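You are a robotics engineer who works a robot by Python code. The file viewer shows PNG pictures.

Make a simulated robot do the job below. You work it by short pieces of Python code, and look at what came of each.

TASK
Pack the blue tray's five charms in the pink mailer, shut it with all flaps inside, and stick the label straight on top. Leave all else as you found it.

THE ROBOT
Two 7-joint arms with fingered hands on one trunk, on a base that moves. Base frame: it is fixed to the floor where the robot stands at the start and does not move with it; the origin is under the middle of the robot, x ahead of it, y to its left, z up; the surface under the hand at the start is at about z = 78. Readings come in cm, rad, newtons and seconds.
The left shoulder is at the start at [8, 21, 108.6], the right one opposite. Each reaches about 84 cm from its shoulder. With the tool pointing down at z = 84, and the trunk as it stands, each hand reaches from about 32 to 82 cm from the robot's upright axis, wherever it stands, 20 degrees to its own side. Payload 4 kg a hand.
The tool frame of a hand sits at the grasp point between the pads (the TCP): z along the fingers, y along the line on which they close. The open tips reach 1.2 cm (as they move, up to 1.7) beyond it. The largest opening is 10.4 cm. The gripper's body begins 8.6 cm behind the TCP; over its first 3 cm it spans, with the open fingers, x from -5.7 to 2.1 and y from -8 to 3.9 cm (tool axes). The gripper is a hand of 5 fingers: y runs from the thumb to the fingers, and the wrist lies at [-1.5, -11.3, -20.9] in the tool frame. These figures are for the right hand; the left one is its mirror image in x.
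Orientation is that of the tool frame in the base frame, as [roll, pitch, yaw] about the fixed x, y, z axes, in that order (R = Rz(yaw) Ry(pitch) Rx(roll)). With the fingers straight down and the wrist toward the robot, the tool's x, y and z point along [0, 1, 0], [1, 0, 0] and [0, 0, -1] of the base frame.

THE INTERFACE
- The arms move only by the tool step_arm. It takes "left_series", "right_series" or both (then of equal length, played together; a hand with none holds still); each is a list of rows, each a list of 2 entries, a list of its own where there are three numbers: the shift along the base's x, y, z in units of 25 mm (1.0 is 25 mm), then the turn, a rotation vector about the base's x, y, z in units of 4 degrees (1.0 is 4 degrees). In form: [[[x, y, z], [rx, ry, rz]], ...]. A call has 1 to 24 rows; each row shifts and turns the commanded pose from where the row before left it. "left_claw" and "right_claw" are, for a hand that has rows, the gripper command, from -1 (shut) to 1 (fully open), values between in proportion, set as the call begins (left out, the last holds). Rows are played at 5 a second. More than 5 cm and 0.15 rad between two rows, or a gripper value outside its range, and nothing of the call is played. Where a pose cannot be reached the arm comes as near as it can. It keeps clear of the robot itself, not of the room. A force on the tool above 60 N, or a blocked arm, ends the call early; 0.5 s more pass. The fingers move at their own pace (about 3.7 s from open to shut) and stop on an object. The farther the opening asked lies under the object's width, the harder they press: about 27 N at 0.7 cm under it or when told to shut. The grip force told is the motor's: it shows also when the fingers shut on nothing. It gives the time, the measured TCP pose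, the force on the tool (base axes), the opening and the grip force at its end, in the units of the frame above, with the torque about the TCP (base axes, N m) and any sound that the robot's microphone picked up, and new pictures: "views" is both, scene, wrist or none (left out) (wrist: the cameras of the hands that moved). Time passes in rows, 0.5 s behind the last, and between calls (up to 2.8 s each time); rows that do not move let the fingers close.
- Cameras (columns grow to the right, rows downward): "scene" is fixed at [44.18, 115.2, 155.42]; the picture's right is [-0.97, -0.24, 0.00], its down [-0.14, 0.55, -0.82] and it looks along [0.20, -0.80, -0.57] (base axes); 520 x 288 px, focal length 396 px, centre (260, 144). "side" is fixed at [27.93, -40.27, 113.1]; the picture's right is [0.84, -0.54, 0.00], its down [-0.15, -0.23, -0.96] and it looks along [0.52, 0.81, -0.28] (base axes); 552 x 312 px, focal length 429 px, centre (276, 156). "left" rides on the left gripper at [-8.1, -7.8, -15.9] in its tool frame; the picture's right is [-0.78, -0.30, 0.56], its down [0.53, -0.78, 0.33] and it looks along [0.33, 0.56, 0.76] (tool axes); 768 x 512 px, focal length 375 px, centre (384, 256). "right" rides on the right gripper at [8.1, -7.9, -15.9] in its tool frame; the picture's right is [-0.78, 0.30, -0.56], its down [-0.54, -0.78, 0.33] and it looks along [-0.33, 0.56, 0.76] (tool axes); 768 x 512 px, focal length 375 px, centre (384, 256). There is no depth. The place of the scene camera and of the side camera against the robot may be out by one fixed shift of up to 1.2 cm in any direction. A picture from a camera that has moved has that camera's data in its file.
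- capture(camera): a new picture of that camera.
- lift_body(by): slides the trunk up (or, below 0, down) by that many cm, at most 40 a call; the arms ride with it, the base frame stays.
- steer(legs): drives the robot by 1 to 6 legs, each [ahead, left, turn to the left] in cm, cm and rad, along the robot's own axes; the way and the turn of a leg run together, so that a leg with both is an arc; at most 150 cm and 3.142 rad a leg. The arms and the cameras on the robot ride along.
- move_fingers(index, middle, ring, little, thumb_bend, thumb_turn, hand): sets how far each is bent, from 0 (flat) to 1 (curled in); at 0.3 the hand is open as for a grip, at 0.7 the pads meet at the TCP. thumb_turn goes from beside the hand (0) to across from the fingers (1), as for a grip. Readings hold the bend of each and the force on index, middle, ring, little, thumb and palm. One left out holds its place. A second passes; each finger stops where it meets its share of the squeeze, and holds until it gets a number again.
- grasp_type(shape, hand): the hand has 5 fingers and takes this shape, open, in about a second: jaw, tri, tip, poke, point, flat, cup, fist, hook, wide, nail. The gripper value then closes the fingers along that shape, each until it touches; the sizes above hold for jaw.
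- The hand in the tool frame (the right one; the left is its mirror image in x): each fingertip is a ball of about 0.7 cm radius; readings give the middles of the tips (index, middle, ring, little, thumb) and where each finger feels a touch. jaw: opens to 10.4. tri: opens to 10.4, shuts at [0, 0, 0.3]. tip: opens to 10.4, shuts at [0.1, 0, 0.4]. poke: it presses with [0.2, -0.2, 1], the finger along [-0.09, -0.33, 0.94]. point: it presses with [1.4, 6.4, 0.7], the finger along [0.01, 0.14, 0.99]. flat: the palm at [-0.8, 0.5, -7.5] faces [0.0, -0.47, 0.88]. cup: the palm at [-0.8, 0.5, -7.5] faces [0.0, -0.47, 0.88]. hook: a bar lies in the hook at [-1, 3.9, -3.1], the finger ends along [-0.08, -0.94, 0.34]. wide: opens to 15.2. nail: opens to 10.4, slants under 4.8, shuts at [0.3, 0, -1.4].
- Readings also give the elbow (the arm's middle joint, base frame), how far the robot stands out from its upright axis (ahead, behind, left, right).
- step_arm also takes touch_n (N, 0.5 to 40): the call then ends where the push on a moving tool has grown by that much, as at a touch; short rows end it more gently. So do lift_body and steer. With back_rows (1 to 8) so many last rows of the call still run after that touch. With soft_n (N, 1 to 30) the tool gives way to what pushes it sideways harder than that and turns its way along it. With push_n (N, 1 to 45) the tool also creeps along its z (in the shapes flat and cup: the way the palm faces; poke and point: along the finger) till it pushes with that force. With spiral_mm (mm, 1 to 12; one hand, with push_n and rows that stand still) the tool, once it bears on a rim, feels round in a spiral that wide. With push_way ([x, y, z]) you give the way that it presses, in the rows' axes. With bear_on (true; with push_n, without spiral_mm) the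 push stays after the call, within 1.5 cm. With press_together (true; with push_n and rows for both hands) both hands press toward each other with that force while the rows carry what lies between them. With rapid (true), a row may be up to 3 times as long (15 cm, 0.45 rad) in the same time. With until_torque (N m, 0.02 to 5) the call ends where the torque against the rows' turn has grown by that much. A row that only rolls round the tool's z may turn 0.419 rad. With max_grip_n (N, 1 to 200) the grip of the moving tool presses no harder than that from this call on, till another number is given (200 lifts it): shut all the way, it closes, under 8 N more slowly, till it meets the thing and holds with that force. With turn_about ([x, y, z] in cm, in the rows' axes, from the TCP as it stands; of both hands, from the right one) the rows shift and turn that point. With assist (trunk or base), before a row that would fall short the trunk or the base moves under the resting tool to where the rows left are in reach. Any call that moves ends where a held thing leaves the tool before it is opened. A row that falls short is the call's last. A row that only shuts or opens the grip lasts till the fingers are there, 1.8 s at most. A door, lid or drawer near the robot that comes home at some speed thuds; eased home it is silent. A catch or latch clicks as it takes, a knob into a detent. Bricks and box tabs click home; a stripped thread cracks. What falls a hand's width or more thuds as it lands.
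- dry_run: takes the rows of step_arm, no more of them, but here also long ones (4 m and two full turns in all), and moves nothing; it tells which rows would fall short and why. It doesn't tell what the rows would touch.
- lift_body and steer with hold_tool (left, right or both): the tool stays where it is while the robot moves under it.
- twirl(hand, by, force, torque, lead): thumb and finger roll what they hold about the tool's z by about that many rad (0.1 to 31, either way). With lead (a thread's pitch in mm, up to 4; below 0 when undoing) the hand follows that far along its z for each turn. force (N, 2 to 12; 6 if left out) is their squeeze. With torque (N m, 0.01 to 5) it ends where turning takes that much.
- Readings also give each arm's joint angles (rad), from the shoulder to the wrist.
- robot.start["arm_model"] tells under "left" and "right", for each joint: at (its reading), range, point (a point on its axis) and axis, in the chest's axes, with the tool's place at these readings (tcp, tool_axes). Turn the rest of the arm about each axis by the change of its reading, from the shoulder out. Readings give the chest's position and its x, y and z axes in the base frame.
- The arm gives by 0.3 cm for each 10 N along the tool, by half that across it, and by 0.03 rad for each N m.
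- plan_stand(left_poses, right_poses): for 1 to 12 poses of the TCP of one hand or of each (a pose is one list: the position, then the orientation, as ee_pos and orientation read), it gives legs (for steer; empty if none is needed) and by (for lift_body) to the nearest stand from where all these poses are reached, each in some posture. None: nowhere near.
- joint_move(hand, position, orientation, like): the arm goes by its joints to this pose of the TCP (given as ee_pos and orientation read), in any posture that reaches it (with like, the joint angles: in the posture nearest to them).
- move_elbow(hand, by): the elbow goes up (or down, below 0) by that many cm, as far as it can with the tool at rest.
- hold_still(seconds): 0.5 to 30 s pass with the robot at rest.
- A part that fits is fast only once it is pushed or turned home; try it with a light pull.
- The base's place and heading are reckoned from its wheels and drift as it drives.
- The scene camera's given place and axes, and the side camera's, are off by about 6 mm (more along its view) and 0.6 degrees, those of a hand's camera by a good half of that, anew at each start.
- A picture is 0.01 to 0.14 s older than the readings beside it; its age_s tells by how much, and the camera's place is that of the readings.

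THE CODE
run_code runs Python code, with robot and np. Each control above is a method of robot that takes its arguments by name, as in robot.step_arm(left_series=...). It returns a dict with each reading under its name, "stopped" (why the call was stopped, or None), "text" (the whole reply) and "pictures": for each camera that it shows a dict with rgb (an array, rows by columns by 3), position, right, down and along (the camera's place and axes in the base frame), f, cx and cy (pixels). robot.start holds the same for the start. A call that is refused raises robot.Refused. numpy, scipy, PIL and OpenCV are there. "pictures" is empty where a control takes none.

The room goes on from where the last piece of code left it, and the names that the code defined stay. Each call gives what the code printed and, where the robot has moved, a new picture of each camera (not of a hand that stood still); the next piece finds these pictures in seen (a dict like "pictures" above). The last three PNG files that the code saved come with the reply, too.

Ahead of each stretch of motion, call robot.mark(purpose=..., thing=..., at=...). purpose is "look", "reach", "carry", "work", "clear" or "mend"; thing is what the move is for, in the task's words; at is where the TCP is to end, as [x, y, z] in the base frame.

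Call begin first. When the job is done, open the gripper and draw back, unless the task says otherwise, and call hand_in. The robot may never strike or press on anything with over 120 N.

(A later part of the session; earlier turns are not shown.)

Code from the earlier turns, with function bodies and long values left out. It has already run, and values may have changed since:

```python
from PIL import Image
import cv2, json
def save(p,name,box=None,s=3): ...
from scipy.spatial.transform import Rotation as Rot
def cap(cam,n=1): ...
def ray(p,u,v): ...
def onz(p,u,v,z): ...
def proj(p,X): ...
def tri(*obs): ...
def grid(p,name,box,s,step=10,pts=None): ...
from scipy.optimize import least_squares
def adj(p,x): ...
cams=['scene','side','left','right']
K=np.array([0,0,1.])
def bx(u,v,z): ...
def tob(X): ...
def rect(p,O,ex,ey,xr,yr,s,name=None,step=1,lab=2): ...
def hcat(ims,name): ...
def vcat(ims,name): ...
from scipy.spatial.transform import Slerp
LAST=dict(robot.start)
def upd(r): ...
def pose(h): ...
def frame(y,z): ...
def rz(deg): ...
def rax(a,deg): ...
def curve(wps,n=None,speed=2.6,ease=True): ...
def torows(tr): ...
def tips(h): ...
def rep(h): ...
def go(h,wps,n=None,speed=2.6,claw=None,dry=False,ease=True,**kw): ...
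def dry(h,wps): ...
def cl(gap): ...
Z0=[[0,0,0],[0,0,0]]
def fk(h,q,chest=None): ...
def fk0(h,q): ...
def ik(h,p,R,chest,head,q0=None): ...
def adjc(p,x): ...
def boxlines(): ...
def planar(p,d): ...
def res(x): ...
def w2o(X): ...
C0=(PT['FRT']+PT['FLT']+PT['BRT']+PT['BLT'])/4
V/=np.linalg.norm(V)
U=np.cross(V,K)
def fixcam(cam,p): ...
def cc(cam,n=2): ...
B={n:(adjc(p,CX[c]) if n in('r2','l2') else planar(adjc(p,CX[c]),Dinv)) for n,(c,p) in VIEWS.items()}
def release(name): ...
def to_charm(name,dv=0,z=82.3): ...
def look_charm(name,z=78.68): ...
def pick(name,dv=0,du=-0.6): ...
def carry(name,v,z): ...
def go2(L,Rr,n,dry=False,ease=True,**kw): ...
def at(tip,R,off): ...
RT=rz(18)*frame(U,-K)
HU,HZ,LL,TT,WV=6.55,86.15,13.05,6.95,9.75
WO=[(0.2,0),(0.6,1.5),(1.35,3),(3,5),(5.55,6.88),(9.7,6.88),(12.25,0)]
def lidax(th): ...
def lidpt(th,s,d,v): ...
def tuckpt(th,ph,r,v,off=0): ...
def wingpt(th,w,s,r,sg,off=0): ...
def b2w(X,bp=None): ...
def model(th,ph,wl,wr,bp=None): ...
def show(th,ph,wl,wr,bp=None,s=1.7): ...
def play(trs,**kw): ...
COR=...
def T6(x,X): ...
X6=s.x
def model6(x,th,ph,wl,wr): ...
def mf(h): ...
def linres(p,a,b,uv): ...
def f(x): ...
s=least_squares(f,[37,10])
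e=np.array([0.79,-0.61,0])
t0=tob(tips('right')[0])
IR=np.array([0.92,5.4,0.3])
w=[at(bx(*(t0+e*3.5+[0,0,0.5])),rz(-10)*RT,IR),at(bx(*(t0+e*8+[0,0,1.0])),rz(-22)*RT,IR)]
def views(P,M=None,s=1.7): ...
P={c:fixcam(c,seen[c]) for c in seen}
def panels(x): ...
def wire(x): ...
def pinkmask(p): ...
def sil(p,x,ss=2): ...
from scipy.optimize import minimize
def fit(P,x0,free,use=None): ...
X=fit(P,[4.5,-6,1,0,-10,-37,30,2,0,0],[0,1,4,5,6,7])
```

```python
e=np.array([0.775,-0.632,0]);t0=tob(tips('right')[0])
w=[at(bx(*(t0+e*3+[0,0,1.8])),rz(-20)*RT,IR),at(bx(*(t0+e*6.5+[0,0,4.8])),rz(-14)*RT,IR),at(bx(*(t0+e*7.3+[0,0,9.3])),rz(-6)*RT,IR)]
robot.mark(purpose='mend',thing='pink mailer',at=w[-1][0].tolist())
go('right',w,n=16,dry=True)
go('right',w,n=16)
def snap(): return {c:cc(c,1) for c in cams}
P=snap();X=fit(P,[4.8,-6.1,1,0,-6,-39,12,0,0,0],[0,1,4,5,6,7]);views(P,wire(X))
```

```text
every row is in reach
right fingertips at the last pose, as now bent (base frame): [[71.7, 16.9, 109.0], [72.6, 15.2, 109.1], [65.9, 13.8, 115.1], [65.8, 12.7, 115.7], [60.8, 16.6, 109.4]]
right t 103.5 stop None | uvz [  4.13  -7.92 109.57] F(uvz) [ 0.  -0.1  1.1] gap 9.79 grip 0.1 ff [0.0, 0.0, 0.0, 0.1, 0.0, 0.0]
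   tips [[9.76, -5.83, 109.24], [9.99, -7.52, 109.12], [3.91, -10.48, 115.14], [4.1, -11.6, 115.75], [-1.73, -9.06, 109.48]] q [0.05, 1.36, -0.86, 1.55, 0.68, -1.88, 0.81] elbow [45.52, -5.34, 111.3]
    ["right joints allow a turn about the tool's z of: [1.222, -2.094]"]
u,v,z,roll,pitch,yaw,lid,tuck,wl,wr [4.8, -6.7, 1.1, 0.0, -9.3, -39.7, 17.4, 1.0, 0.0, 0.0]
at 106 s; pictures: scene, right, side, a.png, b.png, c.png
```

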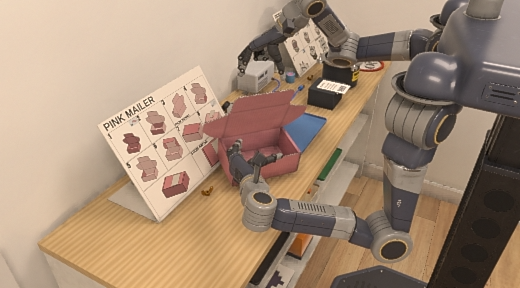

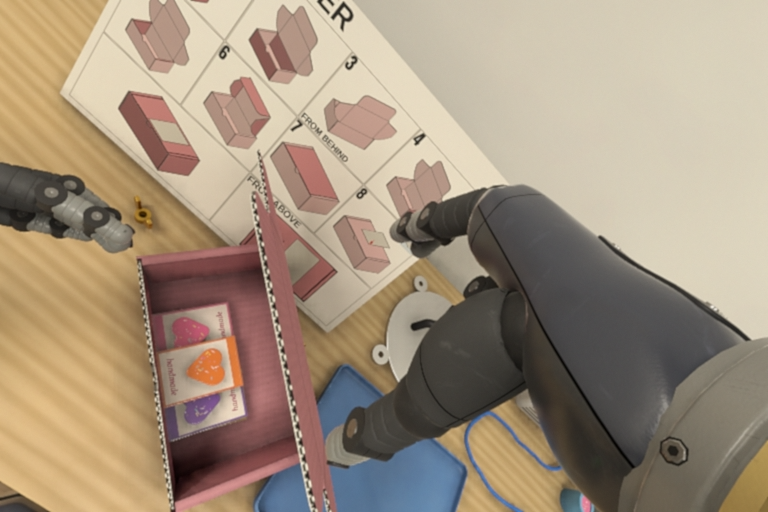

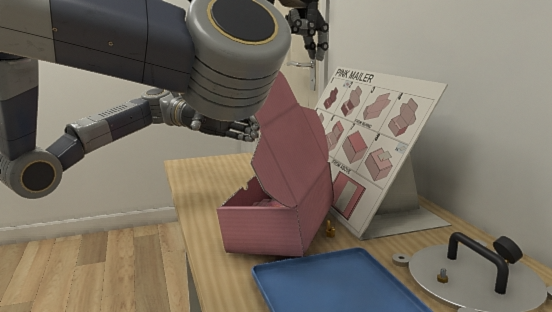

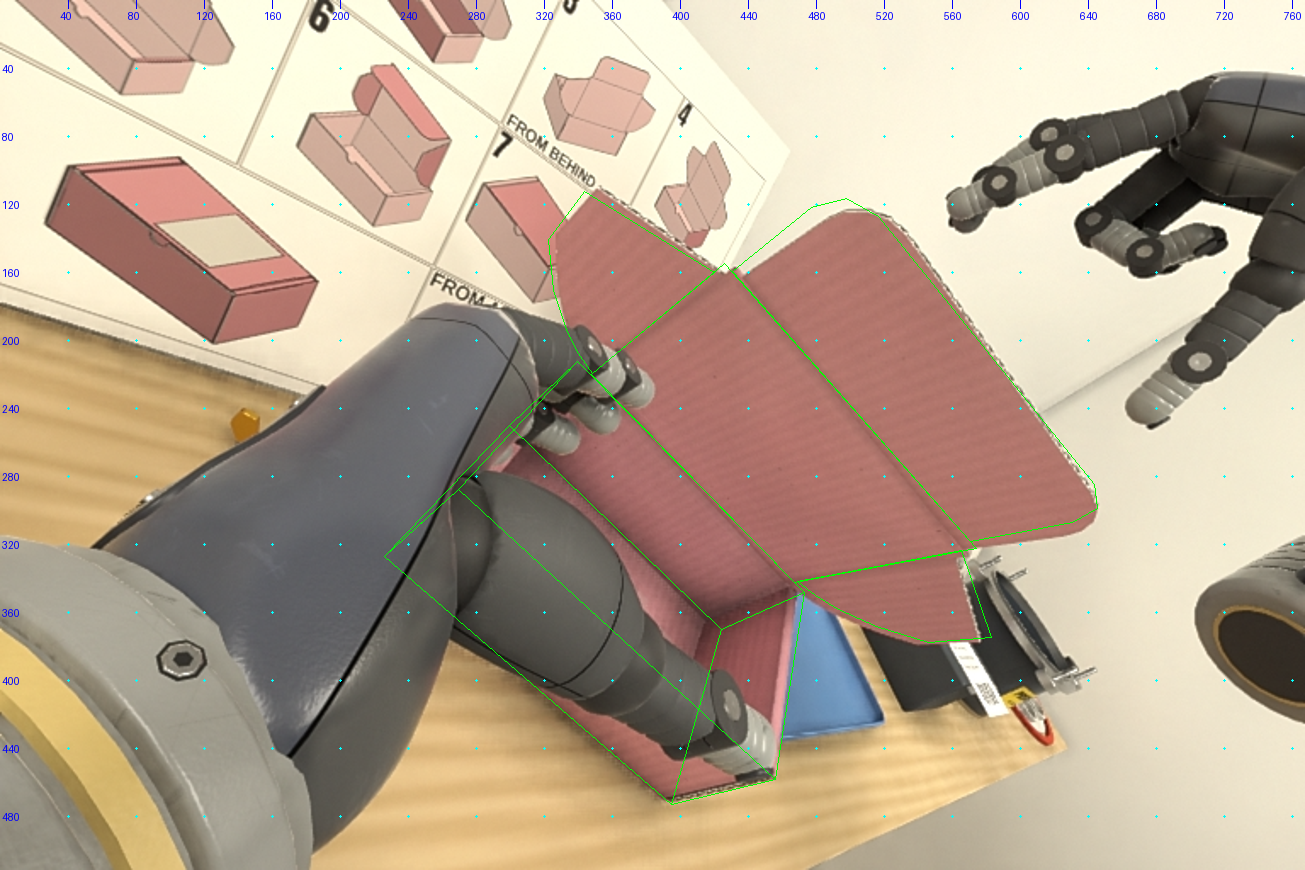

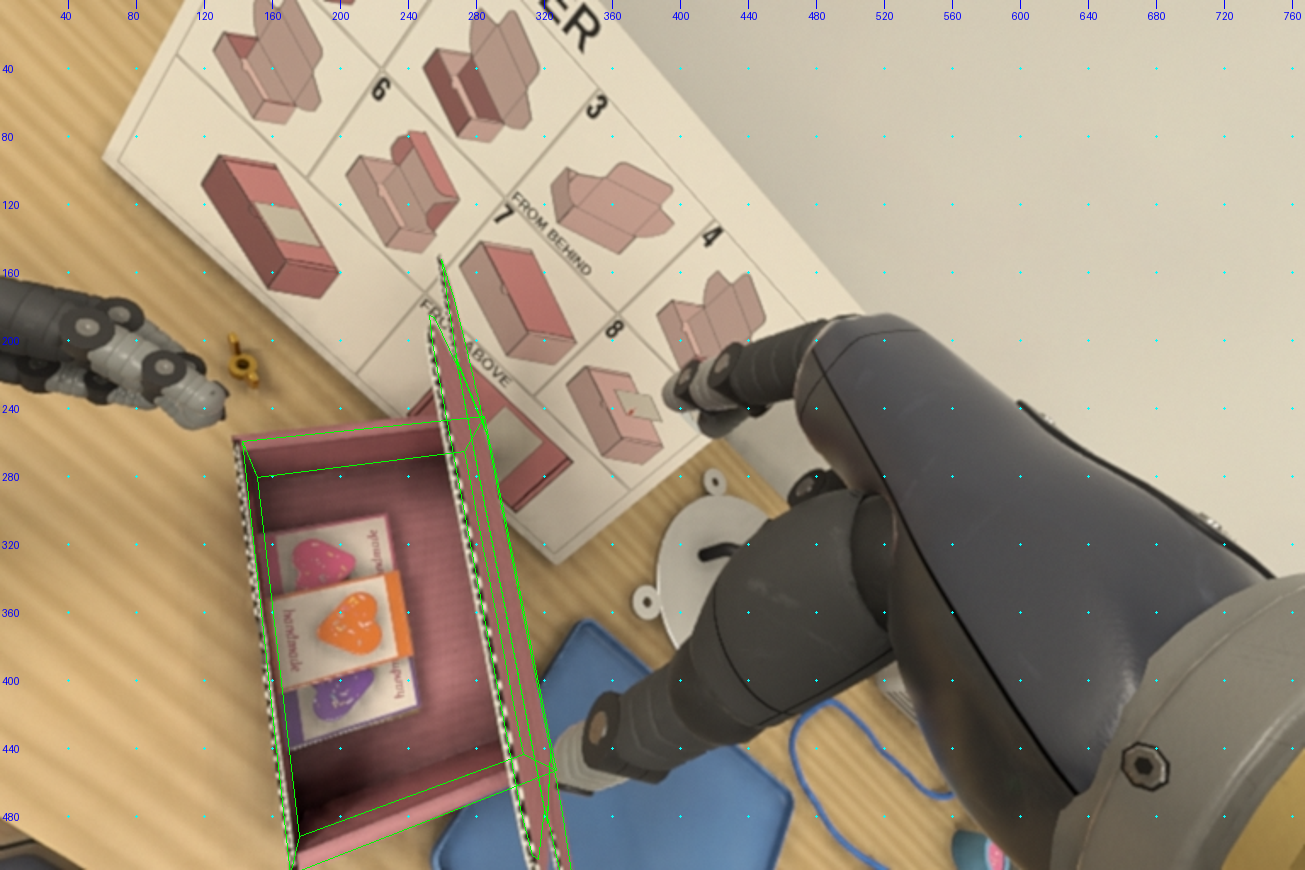

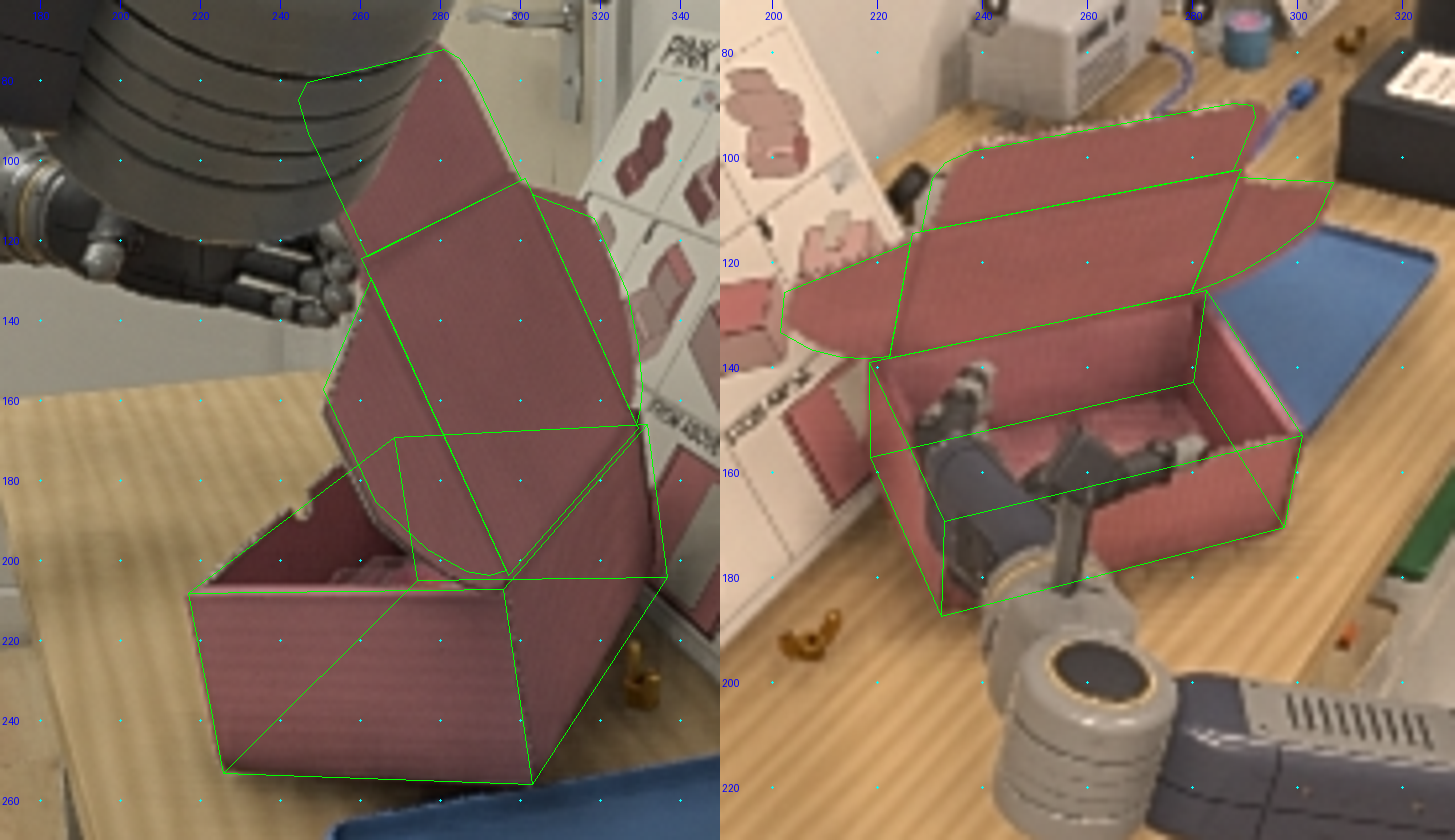

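```python
X=fit(P,X,[0,1,2,3,4,5,6]);X=fit(P,X,[0,1,2,3,4,5,6])
for k in COR:print(k,tob(T6(X,COR[k])).round(1),end=' ')
Mb=Rot.from_matrix(np.stack([U,V,K],1))
def boxR(x): return Mb*Rot.from_euler('xyz',x[3:6],degrees=True)*Mb.inv()
RN=frame(U,-K)
G=(-6.55,4.0,84.3)
pre=(T6(X,(-6.55,4.0,88.5)),boxR(X)*RN)
w=[(bx(-3.5,6,94),Slerp([0,1],Rot.concatenate([pose('left')[1],pre[1]]))(0.6)),pre]
print(tob(pre[0]))
go('left',w,n=16,dry=True)
robot.mark(purpose='mend',thing='pink mailer',at=T6(X,G).tolist())
go('left',w,n=16,claw=cl(3.0),max_grip_n=20)
P=snap();views(P,wire(X)+[[t] for t in tips('left')])
```

```text
u,v,z,roll,pitch,yaw,lid,tuck,wl,wr [4.8, -6.3, 1.3, 2.4, -7.8, -39.1, 19.2, 1.0, 0.0, 0.0]
u,v,z,roll,pitch,yaw,lid,tuck,wl,wr [4.8, -6.3, 1.3, 2.4, -7.8, -39.1, 19.2, 1.0, 0.0, 0.0]
FRB [ -7.1 -10.6  78. ] FRT [ -8.2 -10.2  85.8] BRT [  2.2 -18.6  87.6] BRB [  3.2 -19.   79.9] BLT [15.8 -1.6 88.5] BLB [16.8 -2.  80.8] FLT [ 5.5  6.8 86.7] FLB [ 6.5  6.4 78.9] [ 0.94916237  1.42606795 88.92427057]
every row is in reach
left fingertips at the last pose, as now bent (base frame): [[69.0, 21.0, 89.5], [70.4, 22.0, 89.3], [71.8, 23.0, 89.8], [72.6, 24.3, 91.7], [62.6, 30.8, 87.8]]
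left t 111.8 stop None | uvz [ 0.9   1.25 88.88] F(uvz) [-0.7 -0.2  0. ] gap 3.14 grip 0.0 ff [0.0, 0.0, 0.0, 0.0, 0.0, 0.0]
   tips [[2.26, -0.58, 88.77], [3.37, 0.68, 88.81], [4.4, 1.9, 89.34], [5.32, 3.09, 90.61], [-0.76, 2.68, 88.24]] q [0.84, 0.45, -1.03, 1.91, 0.63, -1.34, -0.28] elbow [38.49, 53.54, 91.21]
    ["left joints allow a turn about the tool's z of: [2.618, -1.571]"]
at 114 s; pictures: scene, left, side, a.png, b.png, c.png
```

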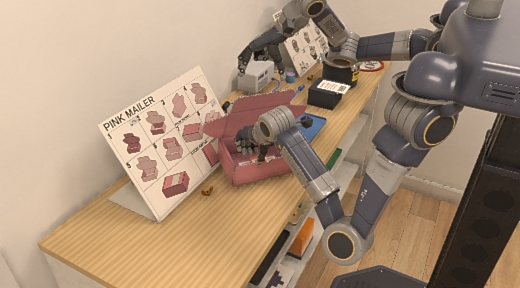

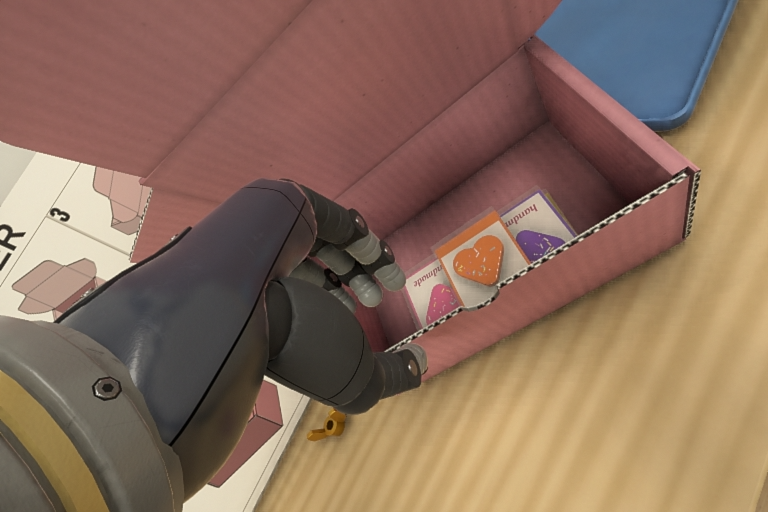

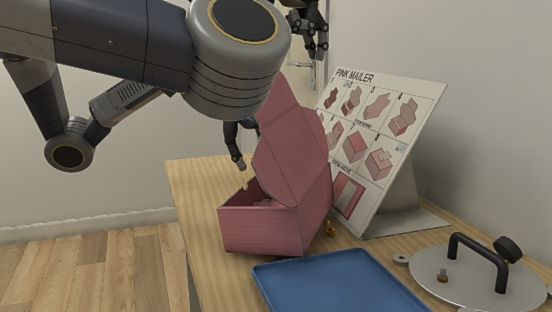

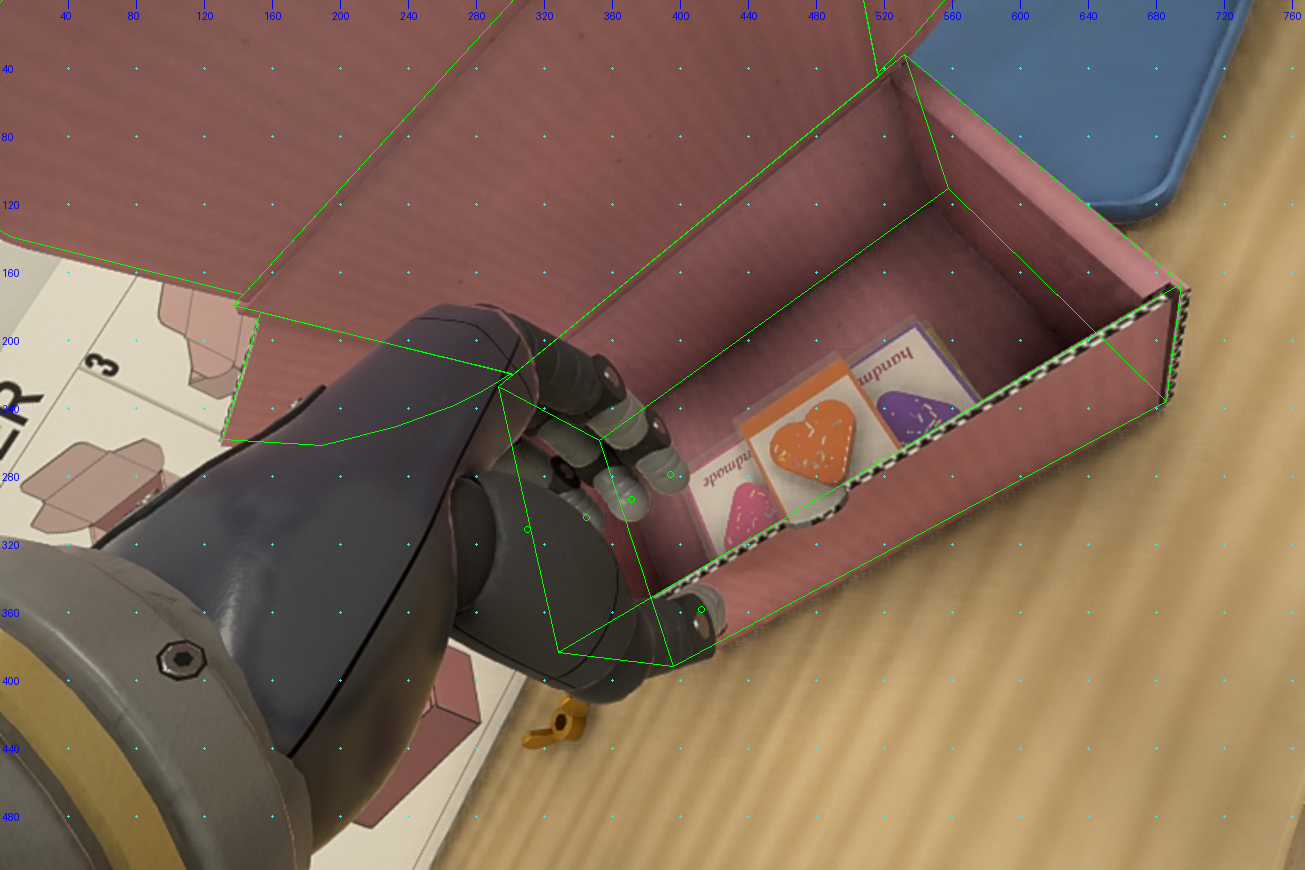

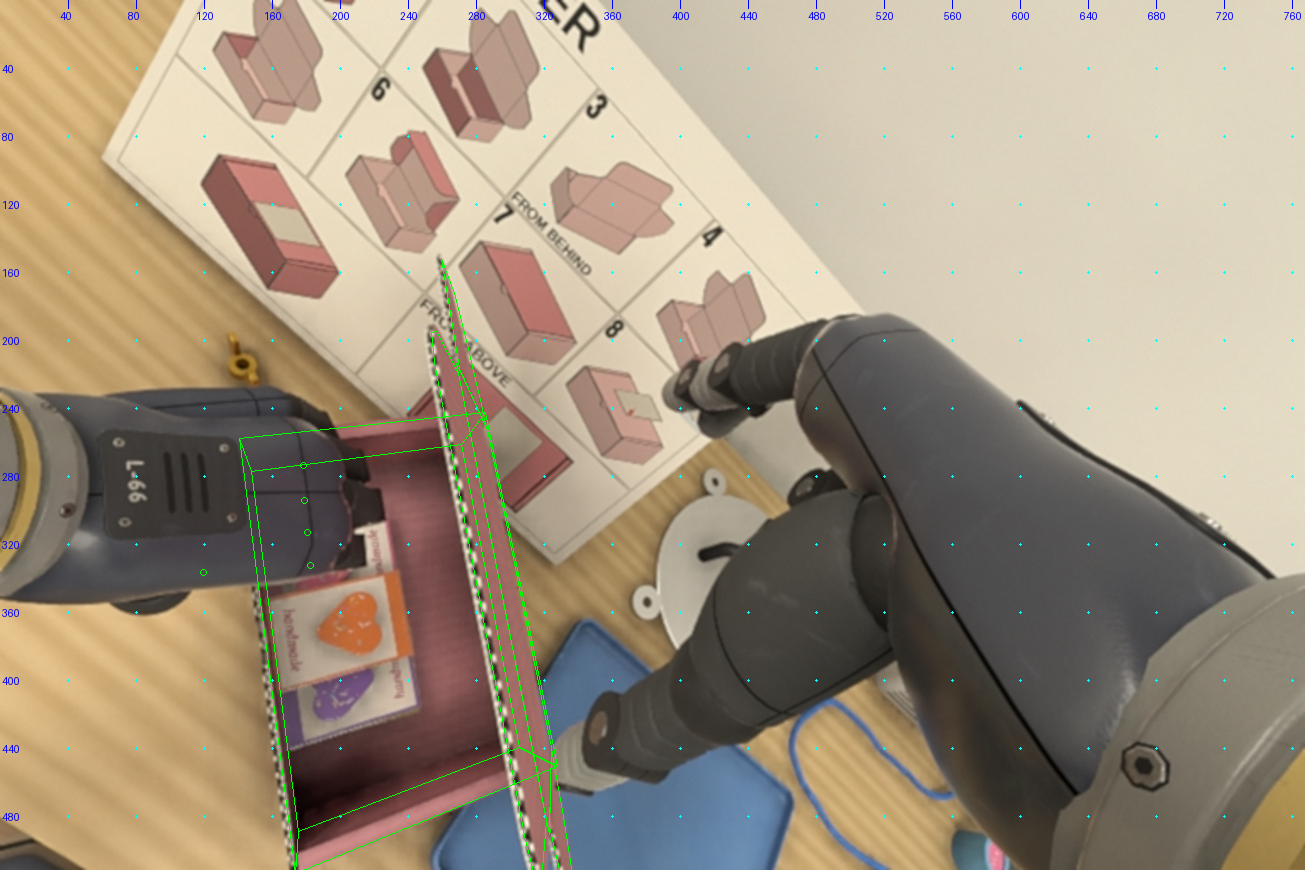

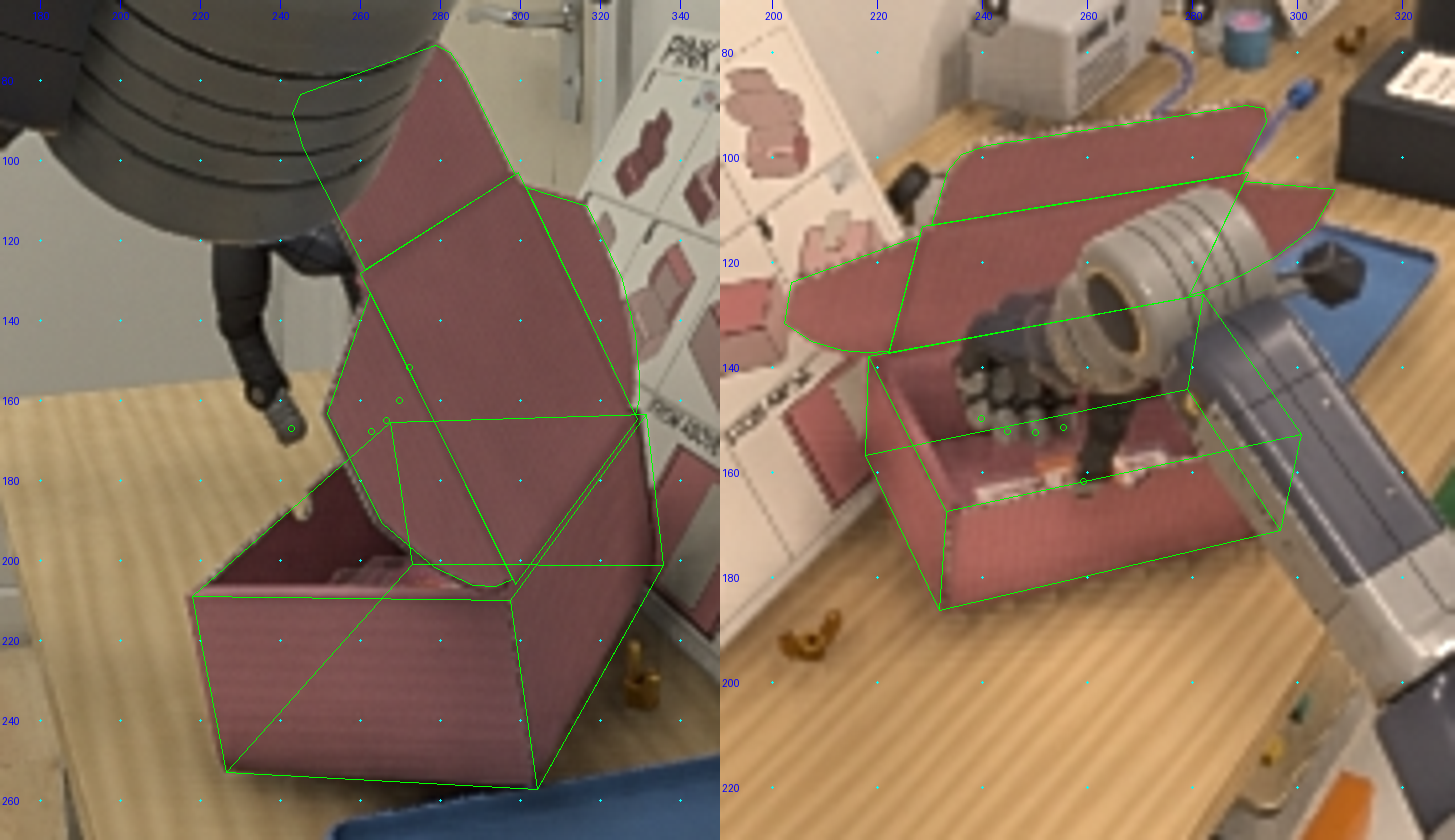

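```python
Rb=boxR(X)
hcat([rect(P[c],T6(X,(0,0,79.6)),Rb.apply(V),Rb.apply(U),(11,-11),(8,-8),32) for c in('left','right')],'a.png')
go('left',[(T6(X,(-6.62,4.0,84.3)),boxR(X)*RN)],n=6,claw=cl(2.2))
upd(robot.step_arm(left_series=[Z0],left_claw=-1,max_grip_n=20));rep('left');print(LAST['left_fingertips'])
```

```text
left t 117.8 stop None | uvz [ 1.46  1.31 84.62] F(uvz) [ 0.3 -0.1 -0.1] gap 2.16 grip 0.0 ff [0.0, 0.0, 0.1, 0.0, 0.0, 0.0]
   tips [[2.55, -0.28, 84.41], [3.6, 1.01, 84.48], [4.58, 2.23, 84.95], [5.6, 3.29, 86.25], [-0.02, 2.46, 84.06]] q [0.88, 0.35, -1.06, 1.83, 0.59, -1.24, -0.38] elbow [36.04, 52.26, 90.03]
    ["left joints allow a turn about the tool's z of: [2.618, -1.92]"]
left t 119.4 stop None | uvz [ 1.47  1.28 84.6 ] F(uvz) [-0.8  0.2  0.3] gap 0.24 grip 20.0 ff [8.3, 3.1, 2.8, 0.7, 15.3, 0.0]
   tips [[1.53, 0.48, 84.36], [2.58, 1.77, 84.43], [3.52, 3.23, 84.67], [4.29, 4.39, 85.99], [0.85, 1.78, 84.26]] q [0.88, 0.35, -1.06, 1.83, 0.59, -1.24, -0.38] elbow [36.04, 52.26, 90.03]
    ['left_mean force: [-0.04, -0.07, -0.19]', 'left_touch: [[-0.63, 0.07, 0.36], [1.13, -0.02, 0.33], [2.72, -0.09, 0.05], [4.17, -0.28, -1.23], [0.05, -0.3, 0.26]]', 'right_mean force: [0.0, -0.05, -0.09]', "left joints allow a turn about the tool's z of: [2.618, -1.92]"]
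[[-0.6, 0.51, 0.29], [1.07, 0.52, 0.29], [2.8, 0.36, 0.09], [4.24, 0.41, -1.18], [-0.02, -0.84, 0.22]]
at 120 s; pictures: scene, left, side, a.png
```

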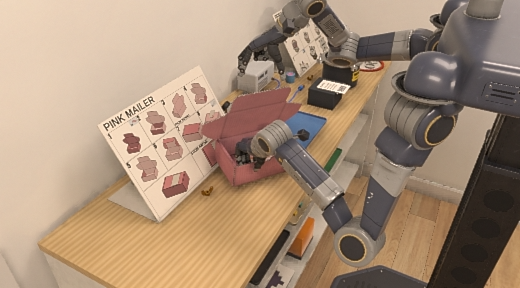

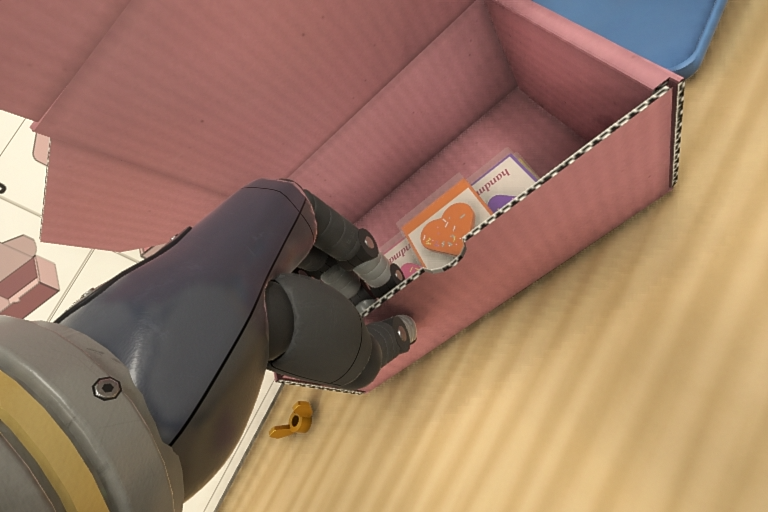

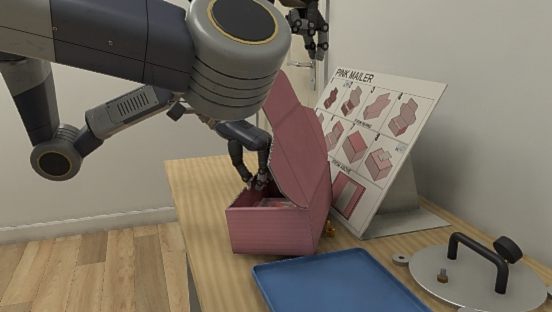

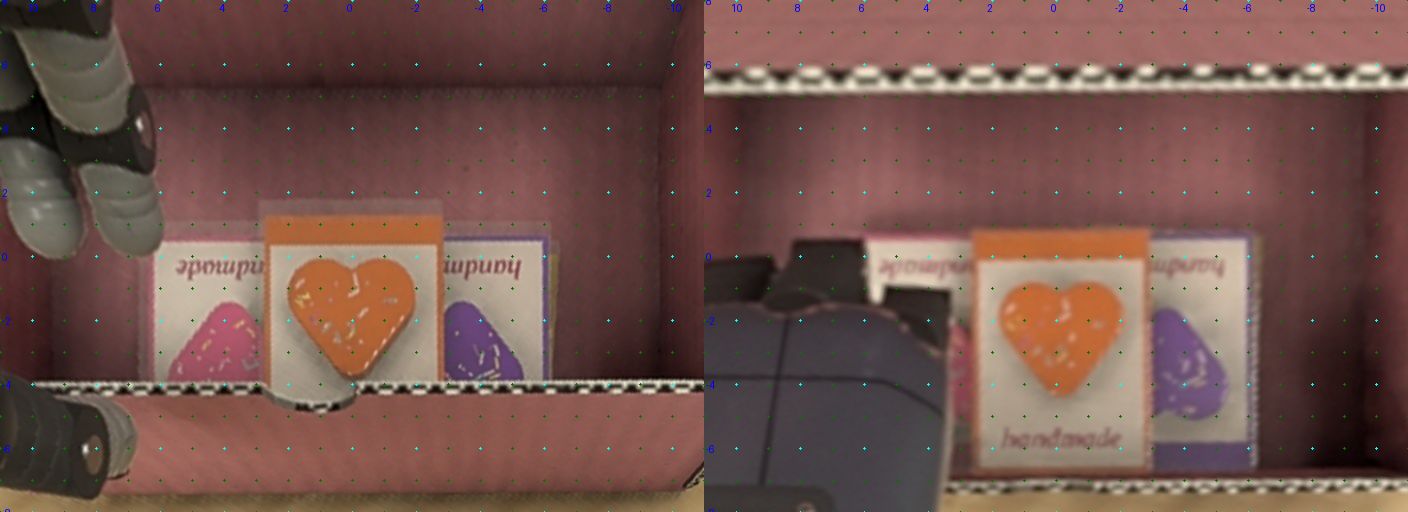

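```python
P={c:fixcam(c,seen[c]) for c in('left','side','scene')}
X=fit(P,X,[0,1,2,3,4,5,6])
pL,RLh=pose('left');Gl=boxR(X).inv().apply(pL-T6(X,(0,0,78.15)));Gl=np.array([Gl@U,Gl@V,Gl[2]+78.15]);Rrel=boxR(X).inv()*RLh
print(Gl,(Mb.inv()*Rrel*RN.inv()*Mb).as_euler('xyz',degrees=True))
for k in COR:print(k,tob(T6(X,COR[k])).round(1),end=' ')
views(P,wire(X))
```

```text
u,v,z,roll,pitch,yaw,lid,tuck,wl,wr [5.4, -6.3, 1.2, 2.1, -8.1, -34.4, 17.2, 1.0, 0.0, 0.0]
[-6.71447701  4.2428707  84.30924109] [-0.4779014  -0.06350106 -4.71339225]
FRB [ -6.2 -11.6  78. ] FRT [ -7.3 -11.2  85.7] BRT [  3.7 -18.7  87.6] BRB [  4.8 -19.1  79.9] BLT [15.9 -0.6 88.4] BLB [17.  -1.  80.6] FLT [ 5.   6.9 86.5] FLB [ 6.   6.5 78.7]
at 120 s; pictures: a.png, c.png
```

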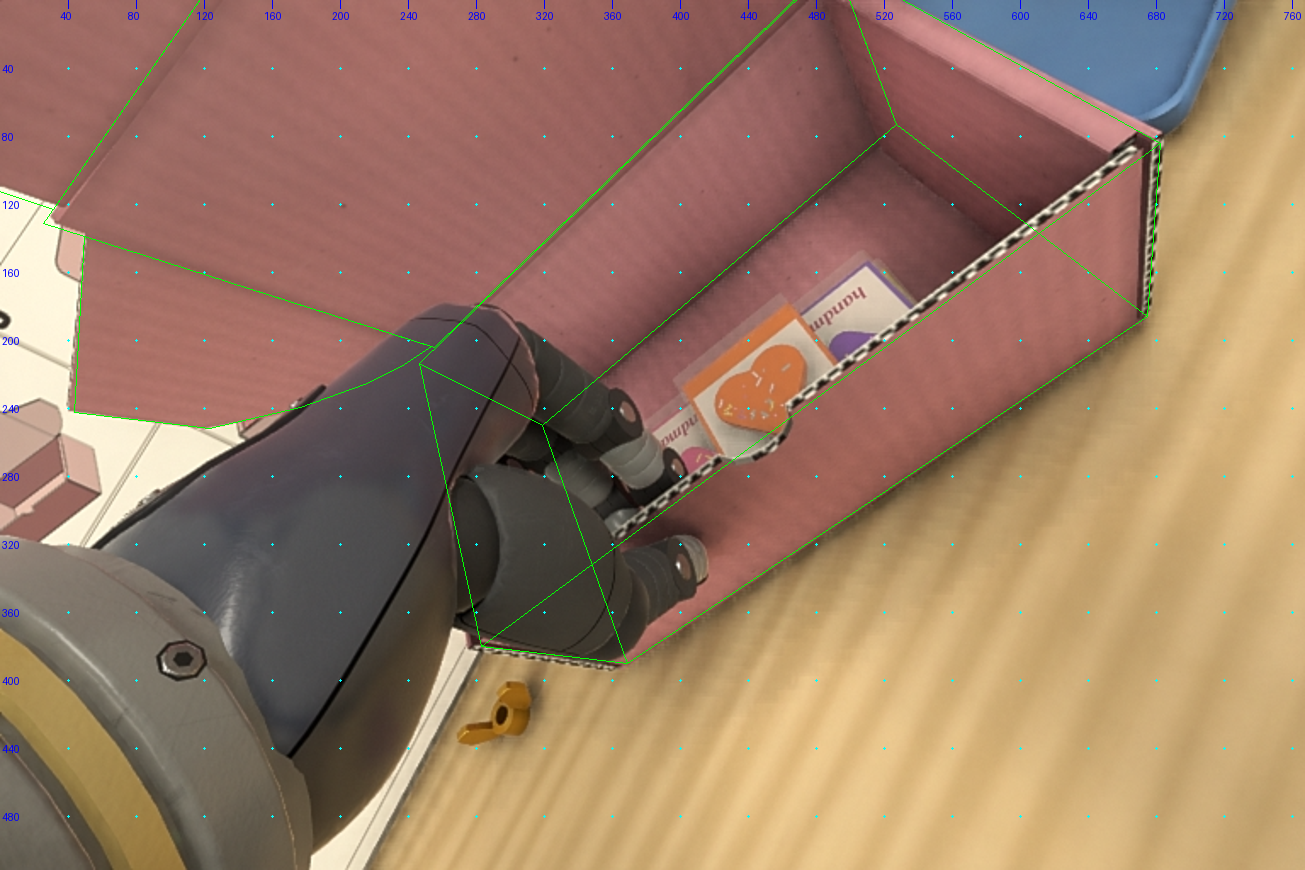

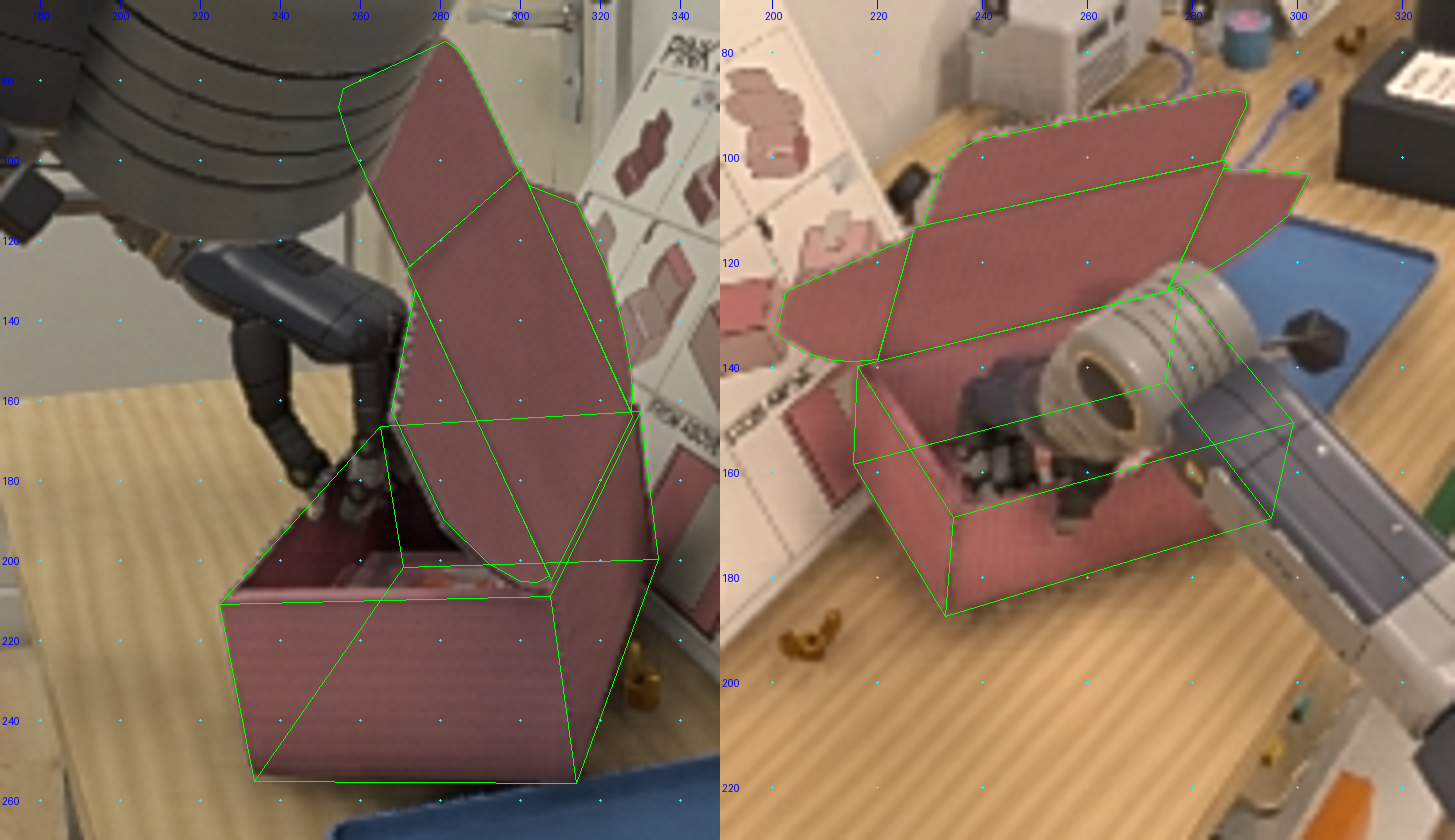

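```python
def lhold(x): return (T6(np.array(x,float),Gl),boxR(np.array(x,float))*Rrel)
def tiltback(p,uc=-0.5): return [uc+6.72-6.72*np.cos(np.radians(p)),0,6.72*np.sin(np.radians(p)),0,p,0]
def Rtuck(al,lam=45):
    a=np.radians(al);l=np.radians(lam);dn=np.sin(a)*U-np.cos(a)*K
    return frame(np.cos(a)*U+np.sin(a)*K,np.cos(l)*dn+np.sin(l)*V)
Lw=[lhold([3.4,-4.6,1.4,1.8,-8,-30]),lhold([0.6,-1.6,0.8,0.5,-4,-13]),lhold([-0.5,0,0.5,0,3,-1]),lhold(tiltback(15)),(lhold(tiltback(27))[0],lhold(tiltback(24))[1])]
Rw=[(bx(1.5,-13,111),Rtuck(8,25)),(bx(-1,-14,111),Rtuck(17))]
go2(Lw,Rw,22,dry=True)
```

```text
left_series max step 0.9413573934930636 0.06115467386374462
right_series max step 0.6138166791517772 0.05241907079734969
every row is in reach
left fingertips at the last pose, as now bent (base frame): [[63.3, 29.4, 89.3], [63.6, 30.8, 89.3], [64.1, 32.4, 89.6], [65.0, 33.7, 90.7], [62.3, 30.1, 89.9]]
right fingertips at the last pose, as now bent (base frame): [[65.8, 11.2, 113.2], [65.9, 9.9, 111.9], [57.6, 6.5, 112.9], [57.3, 5.3, 112.5], [54.8, 13.2, 109.2]]
at 122 s; pictures: scene, side
```

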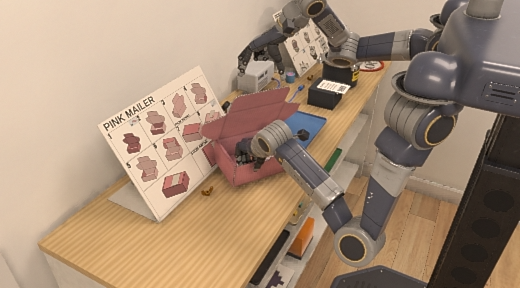

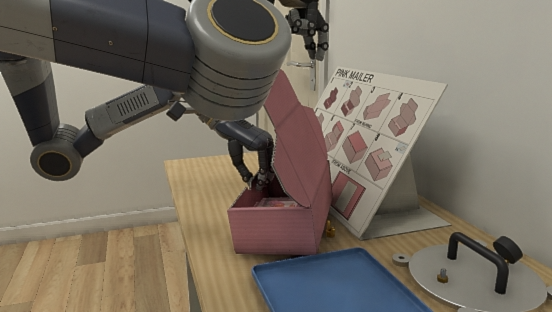

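```python
def regrip():
    global Gl,Rrel
    pL,RLh=pose('left');g=boxR(X).inv().apply(pL-T6(X,(0,0,78.15)));Gl=np.array([g@U,g@V,g[2]+78.15]);Rrel=boxR(X).inv()*RLh
    print('grip',Gl.round(2),(Mb.inv()*Rrel*RN.inv()*Mb).as_euler('xyz',degrees=True).round(1))
P={c:fixcam(c,seen[c]) for c in('side','scene')}
X=fit(P,X,[0,1,2,5]);regrip()
Lw=[lhold(X[:6]+[-2.3,1.6,0.25,0,0,2]),lhold([0.6,-1.6,0.8,0.5,-4,-13]),lhold([-0.5,0,0.5,0,3,-1]),lhold(tiltback(15)),(lhold(tiltback(27))[0],lhold(tiltback(24))[1])]
robot.mark(purpose='mend',thing='pink mailer',at=Lw[-1][0].tolist())
go2(Lw,Rw,22,right_claw=cl(4))
```

```text
u,v,z,roll,pitch,yaw,lid,tuck,wl,wr [5.8, -6.0, 1.1, 2.1, -8.1, -33.4, 17.2, 1.0, 0.0, 0.0]
grip [-6.78  3.94 84.33] [-0.6 -0.1 -5.7]
left t 128.0 stop None | uvz [-2.94  3.95 89.94] F(uvz) [ 0.6  0.1 -0.3] gap 0.02 grip 19.1 ff [10.6, 3.4, 1.7, 0.6, 16.1, 0.0]
   tips [[-2.63, 3.3, 89.41], [-2.5, 4.96, 89.42], [-2.36, 6.68, 89.77], [-1.8, 8.3, 90.82], [-3.59, 3.95, 90.07]] q [0.54, 0.74, -0.89, 1.77, 0.59, -1.94, 0.52] elbow [47.31, 52.0, 95.55]
    ['left_touch: [[-0.65, 0.23, 0.26], [0.95, 0.0, 0.34], [2.7, -0.21, -0.11], [4.2, -0.18, -1.35], [0.04, -0.18, 0.32]]', "left joints allow a turn about the tool's z of: [2.443, -2.269]", "right joints allow a turn about the tool's z of: [1.92, -3.84]"]
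right t 128.0 stop None | uvz [ -0.94 -14.03 111.08] F(uvz) [1.1 0.4 0.4] gap 3.98 grip 0.1 ff [0.0, 0.1, 0.0, 0.0, 0.0, 0.1]
   tips [[1.59, -13.1, 112.17], [1.95, -14.3, 110.97], [-2.21, -19.68, 112.98], [-2.24, -20.95, 112.51], [-3.5, -13.86, 110.13]] q [0.48, 0.67, -0.61, 2.2, 0.71, -1.42, 0.86] elbow [30.54, -7.8, 93.78]
    ['left_touch: [[-0.65, 0.23, 0.26], [0.95, 0.0, 0.34], [2.7, -0.21, -0.11], [4.2, -0.18, -1.35], [0.04, -0.18, 0.32]]', "left joints allow a turn about the tool's z of: [2.443, -2.269]", "right joints allow a turn about the tool's z of: [1.92, -3.84]"]
at 128 s; pictures: scene, right, left, side
```

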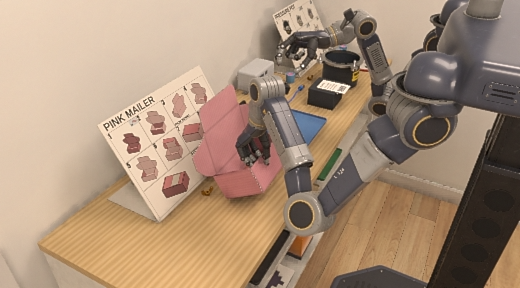

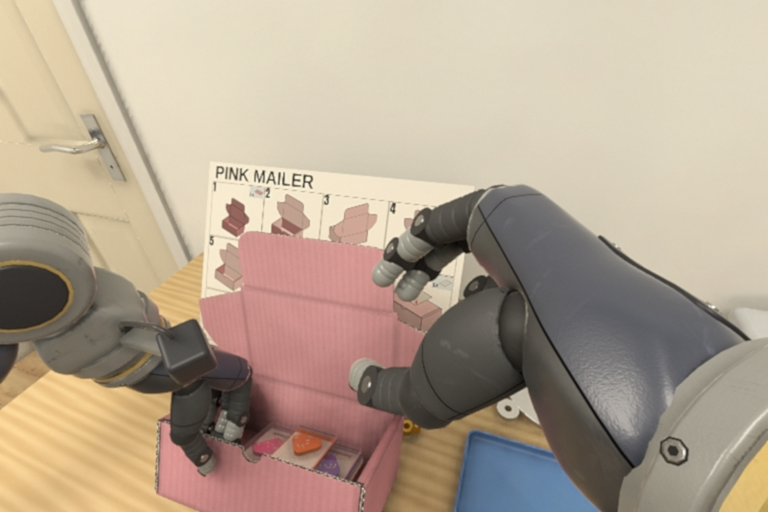

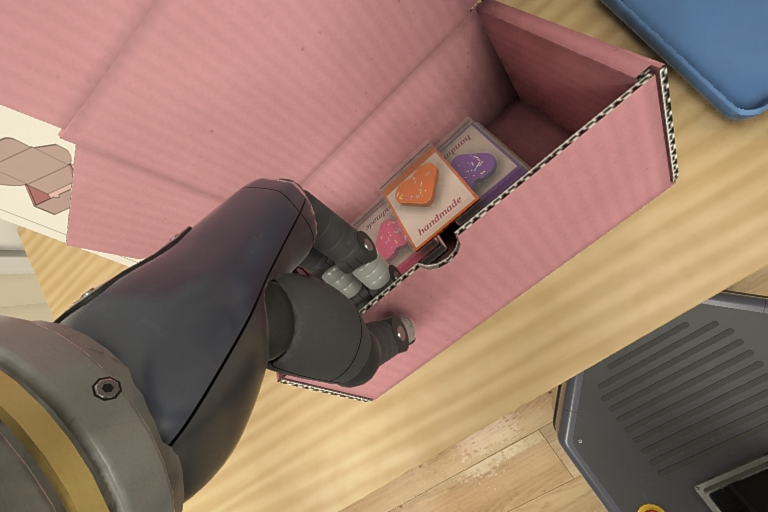

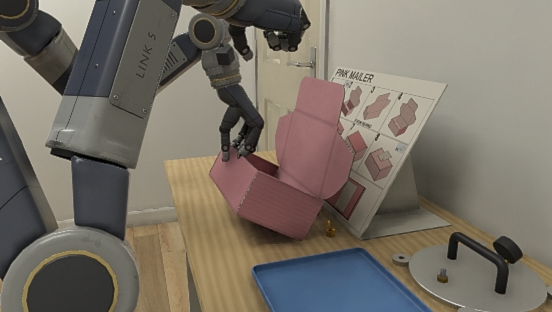

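```python
P={c:fixcam(c,seen[c]) for c in cams}
X=fit(P,tiltback(27)+[17.5,1,0,0],[0,1,4,5,6]);regrip()
p,R=lhold([-0.5,0,-0.1,0,0,0])
robot.mark(purpose='mend',thing='pink mailer',at=p.tolist())
yawrel=(Mb.inv()*Rrel*RN.inv()*Mb).as_euler('xyz',degrees=True)[2]
go('left',[(lhold(tiltback(13))[0],rax(V,11.5)*rz(yawrel)*RN),(p,rz(yawrel)*RN)],n=9)
P=snap();X=fit(P,[-0.5,0,0,0,0,0,17.5,1,0,0],[0,1,4,5,6,7]);regrip();views(P,wire(X))
```

```text
u,v,z,roll,pitch,yaw,lid,tuck,wl,wr [0.1, -0.1, 3.3, 0.0, 29.5, 1.8, 15.7, 1.0, 0.0, 0.0]
grip [-6.73  4.16 84.09] [ 0.8 -5.7 -7.1]
left t 130.3 stop None | uvz [-7.3   4.2  83.94] F(uvz) [ 0.7 -1.1 -0.8] gap 0.08 grip 19.8 ff [9.8, 4.5, 1.2, 0.0, 15.4, 0.0]
   tips [[-6.82, 3.55, 83.57], [-6.66, 5.2, 83.65], [-6.63, 6.91, 84.05], [-6.49, 8.51, 85.25], [-7.95, 4.22, 83.81]] q [1.19, -0.24, -1.23, 2.14, -0.13, -1.41, -0.18] elbow [23.02, 39.88, 89.48]
    ['left_touch: [[-0.63, 0.23, 0.35], [1.16, 0.0, 0.28], [2.74, -0.14, -0.11], -, [0.1, -0.19, 0.23]]', "left joints allow a turn about the tool's z of: [4.014, -1.92]"]
u,v,z,roll,pitch,yaw,lid,tuck,wl,wr [-0.7, -0.2, 0.1, 0.0, 0.6, -0.7, 17.7, 0.6, 0.0, 0.0]
grip [-6.72  4.3  83.8 ] [ 0.1 -0.1 -6.1]
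at 130 s; pictures: scene, left, side, a.png, b.png, c.png
```

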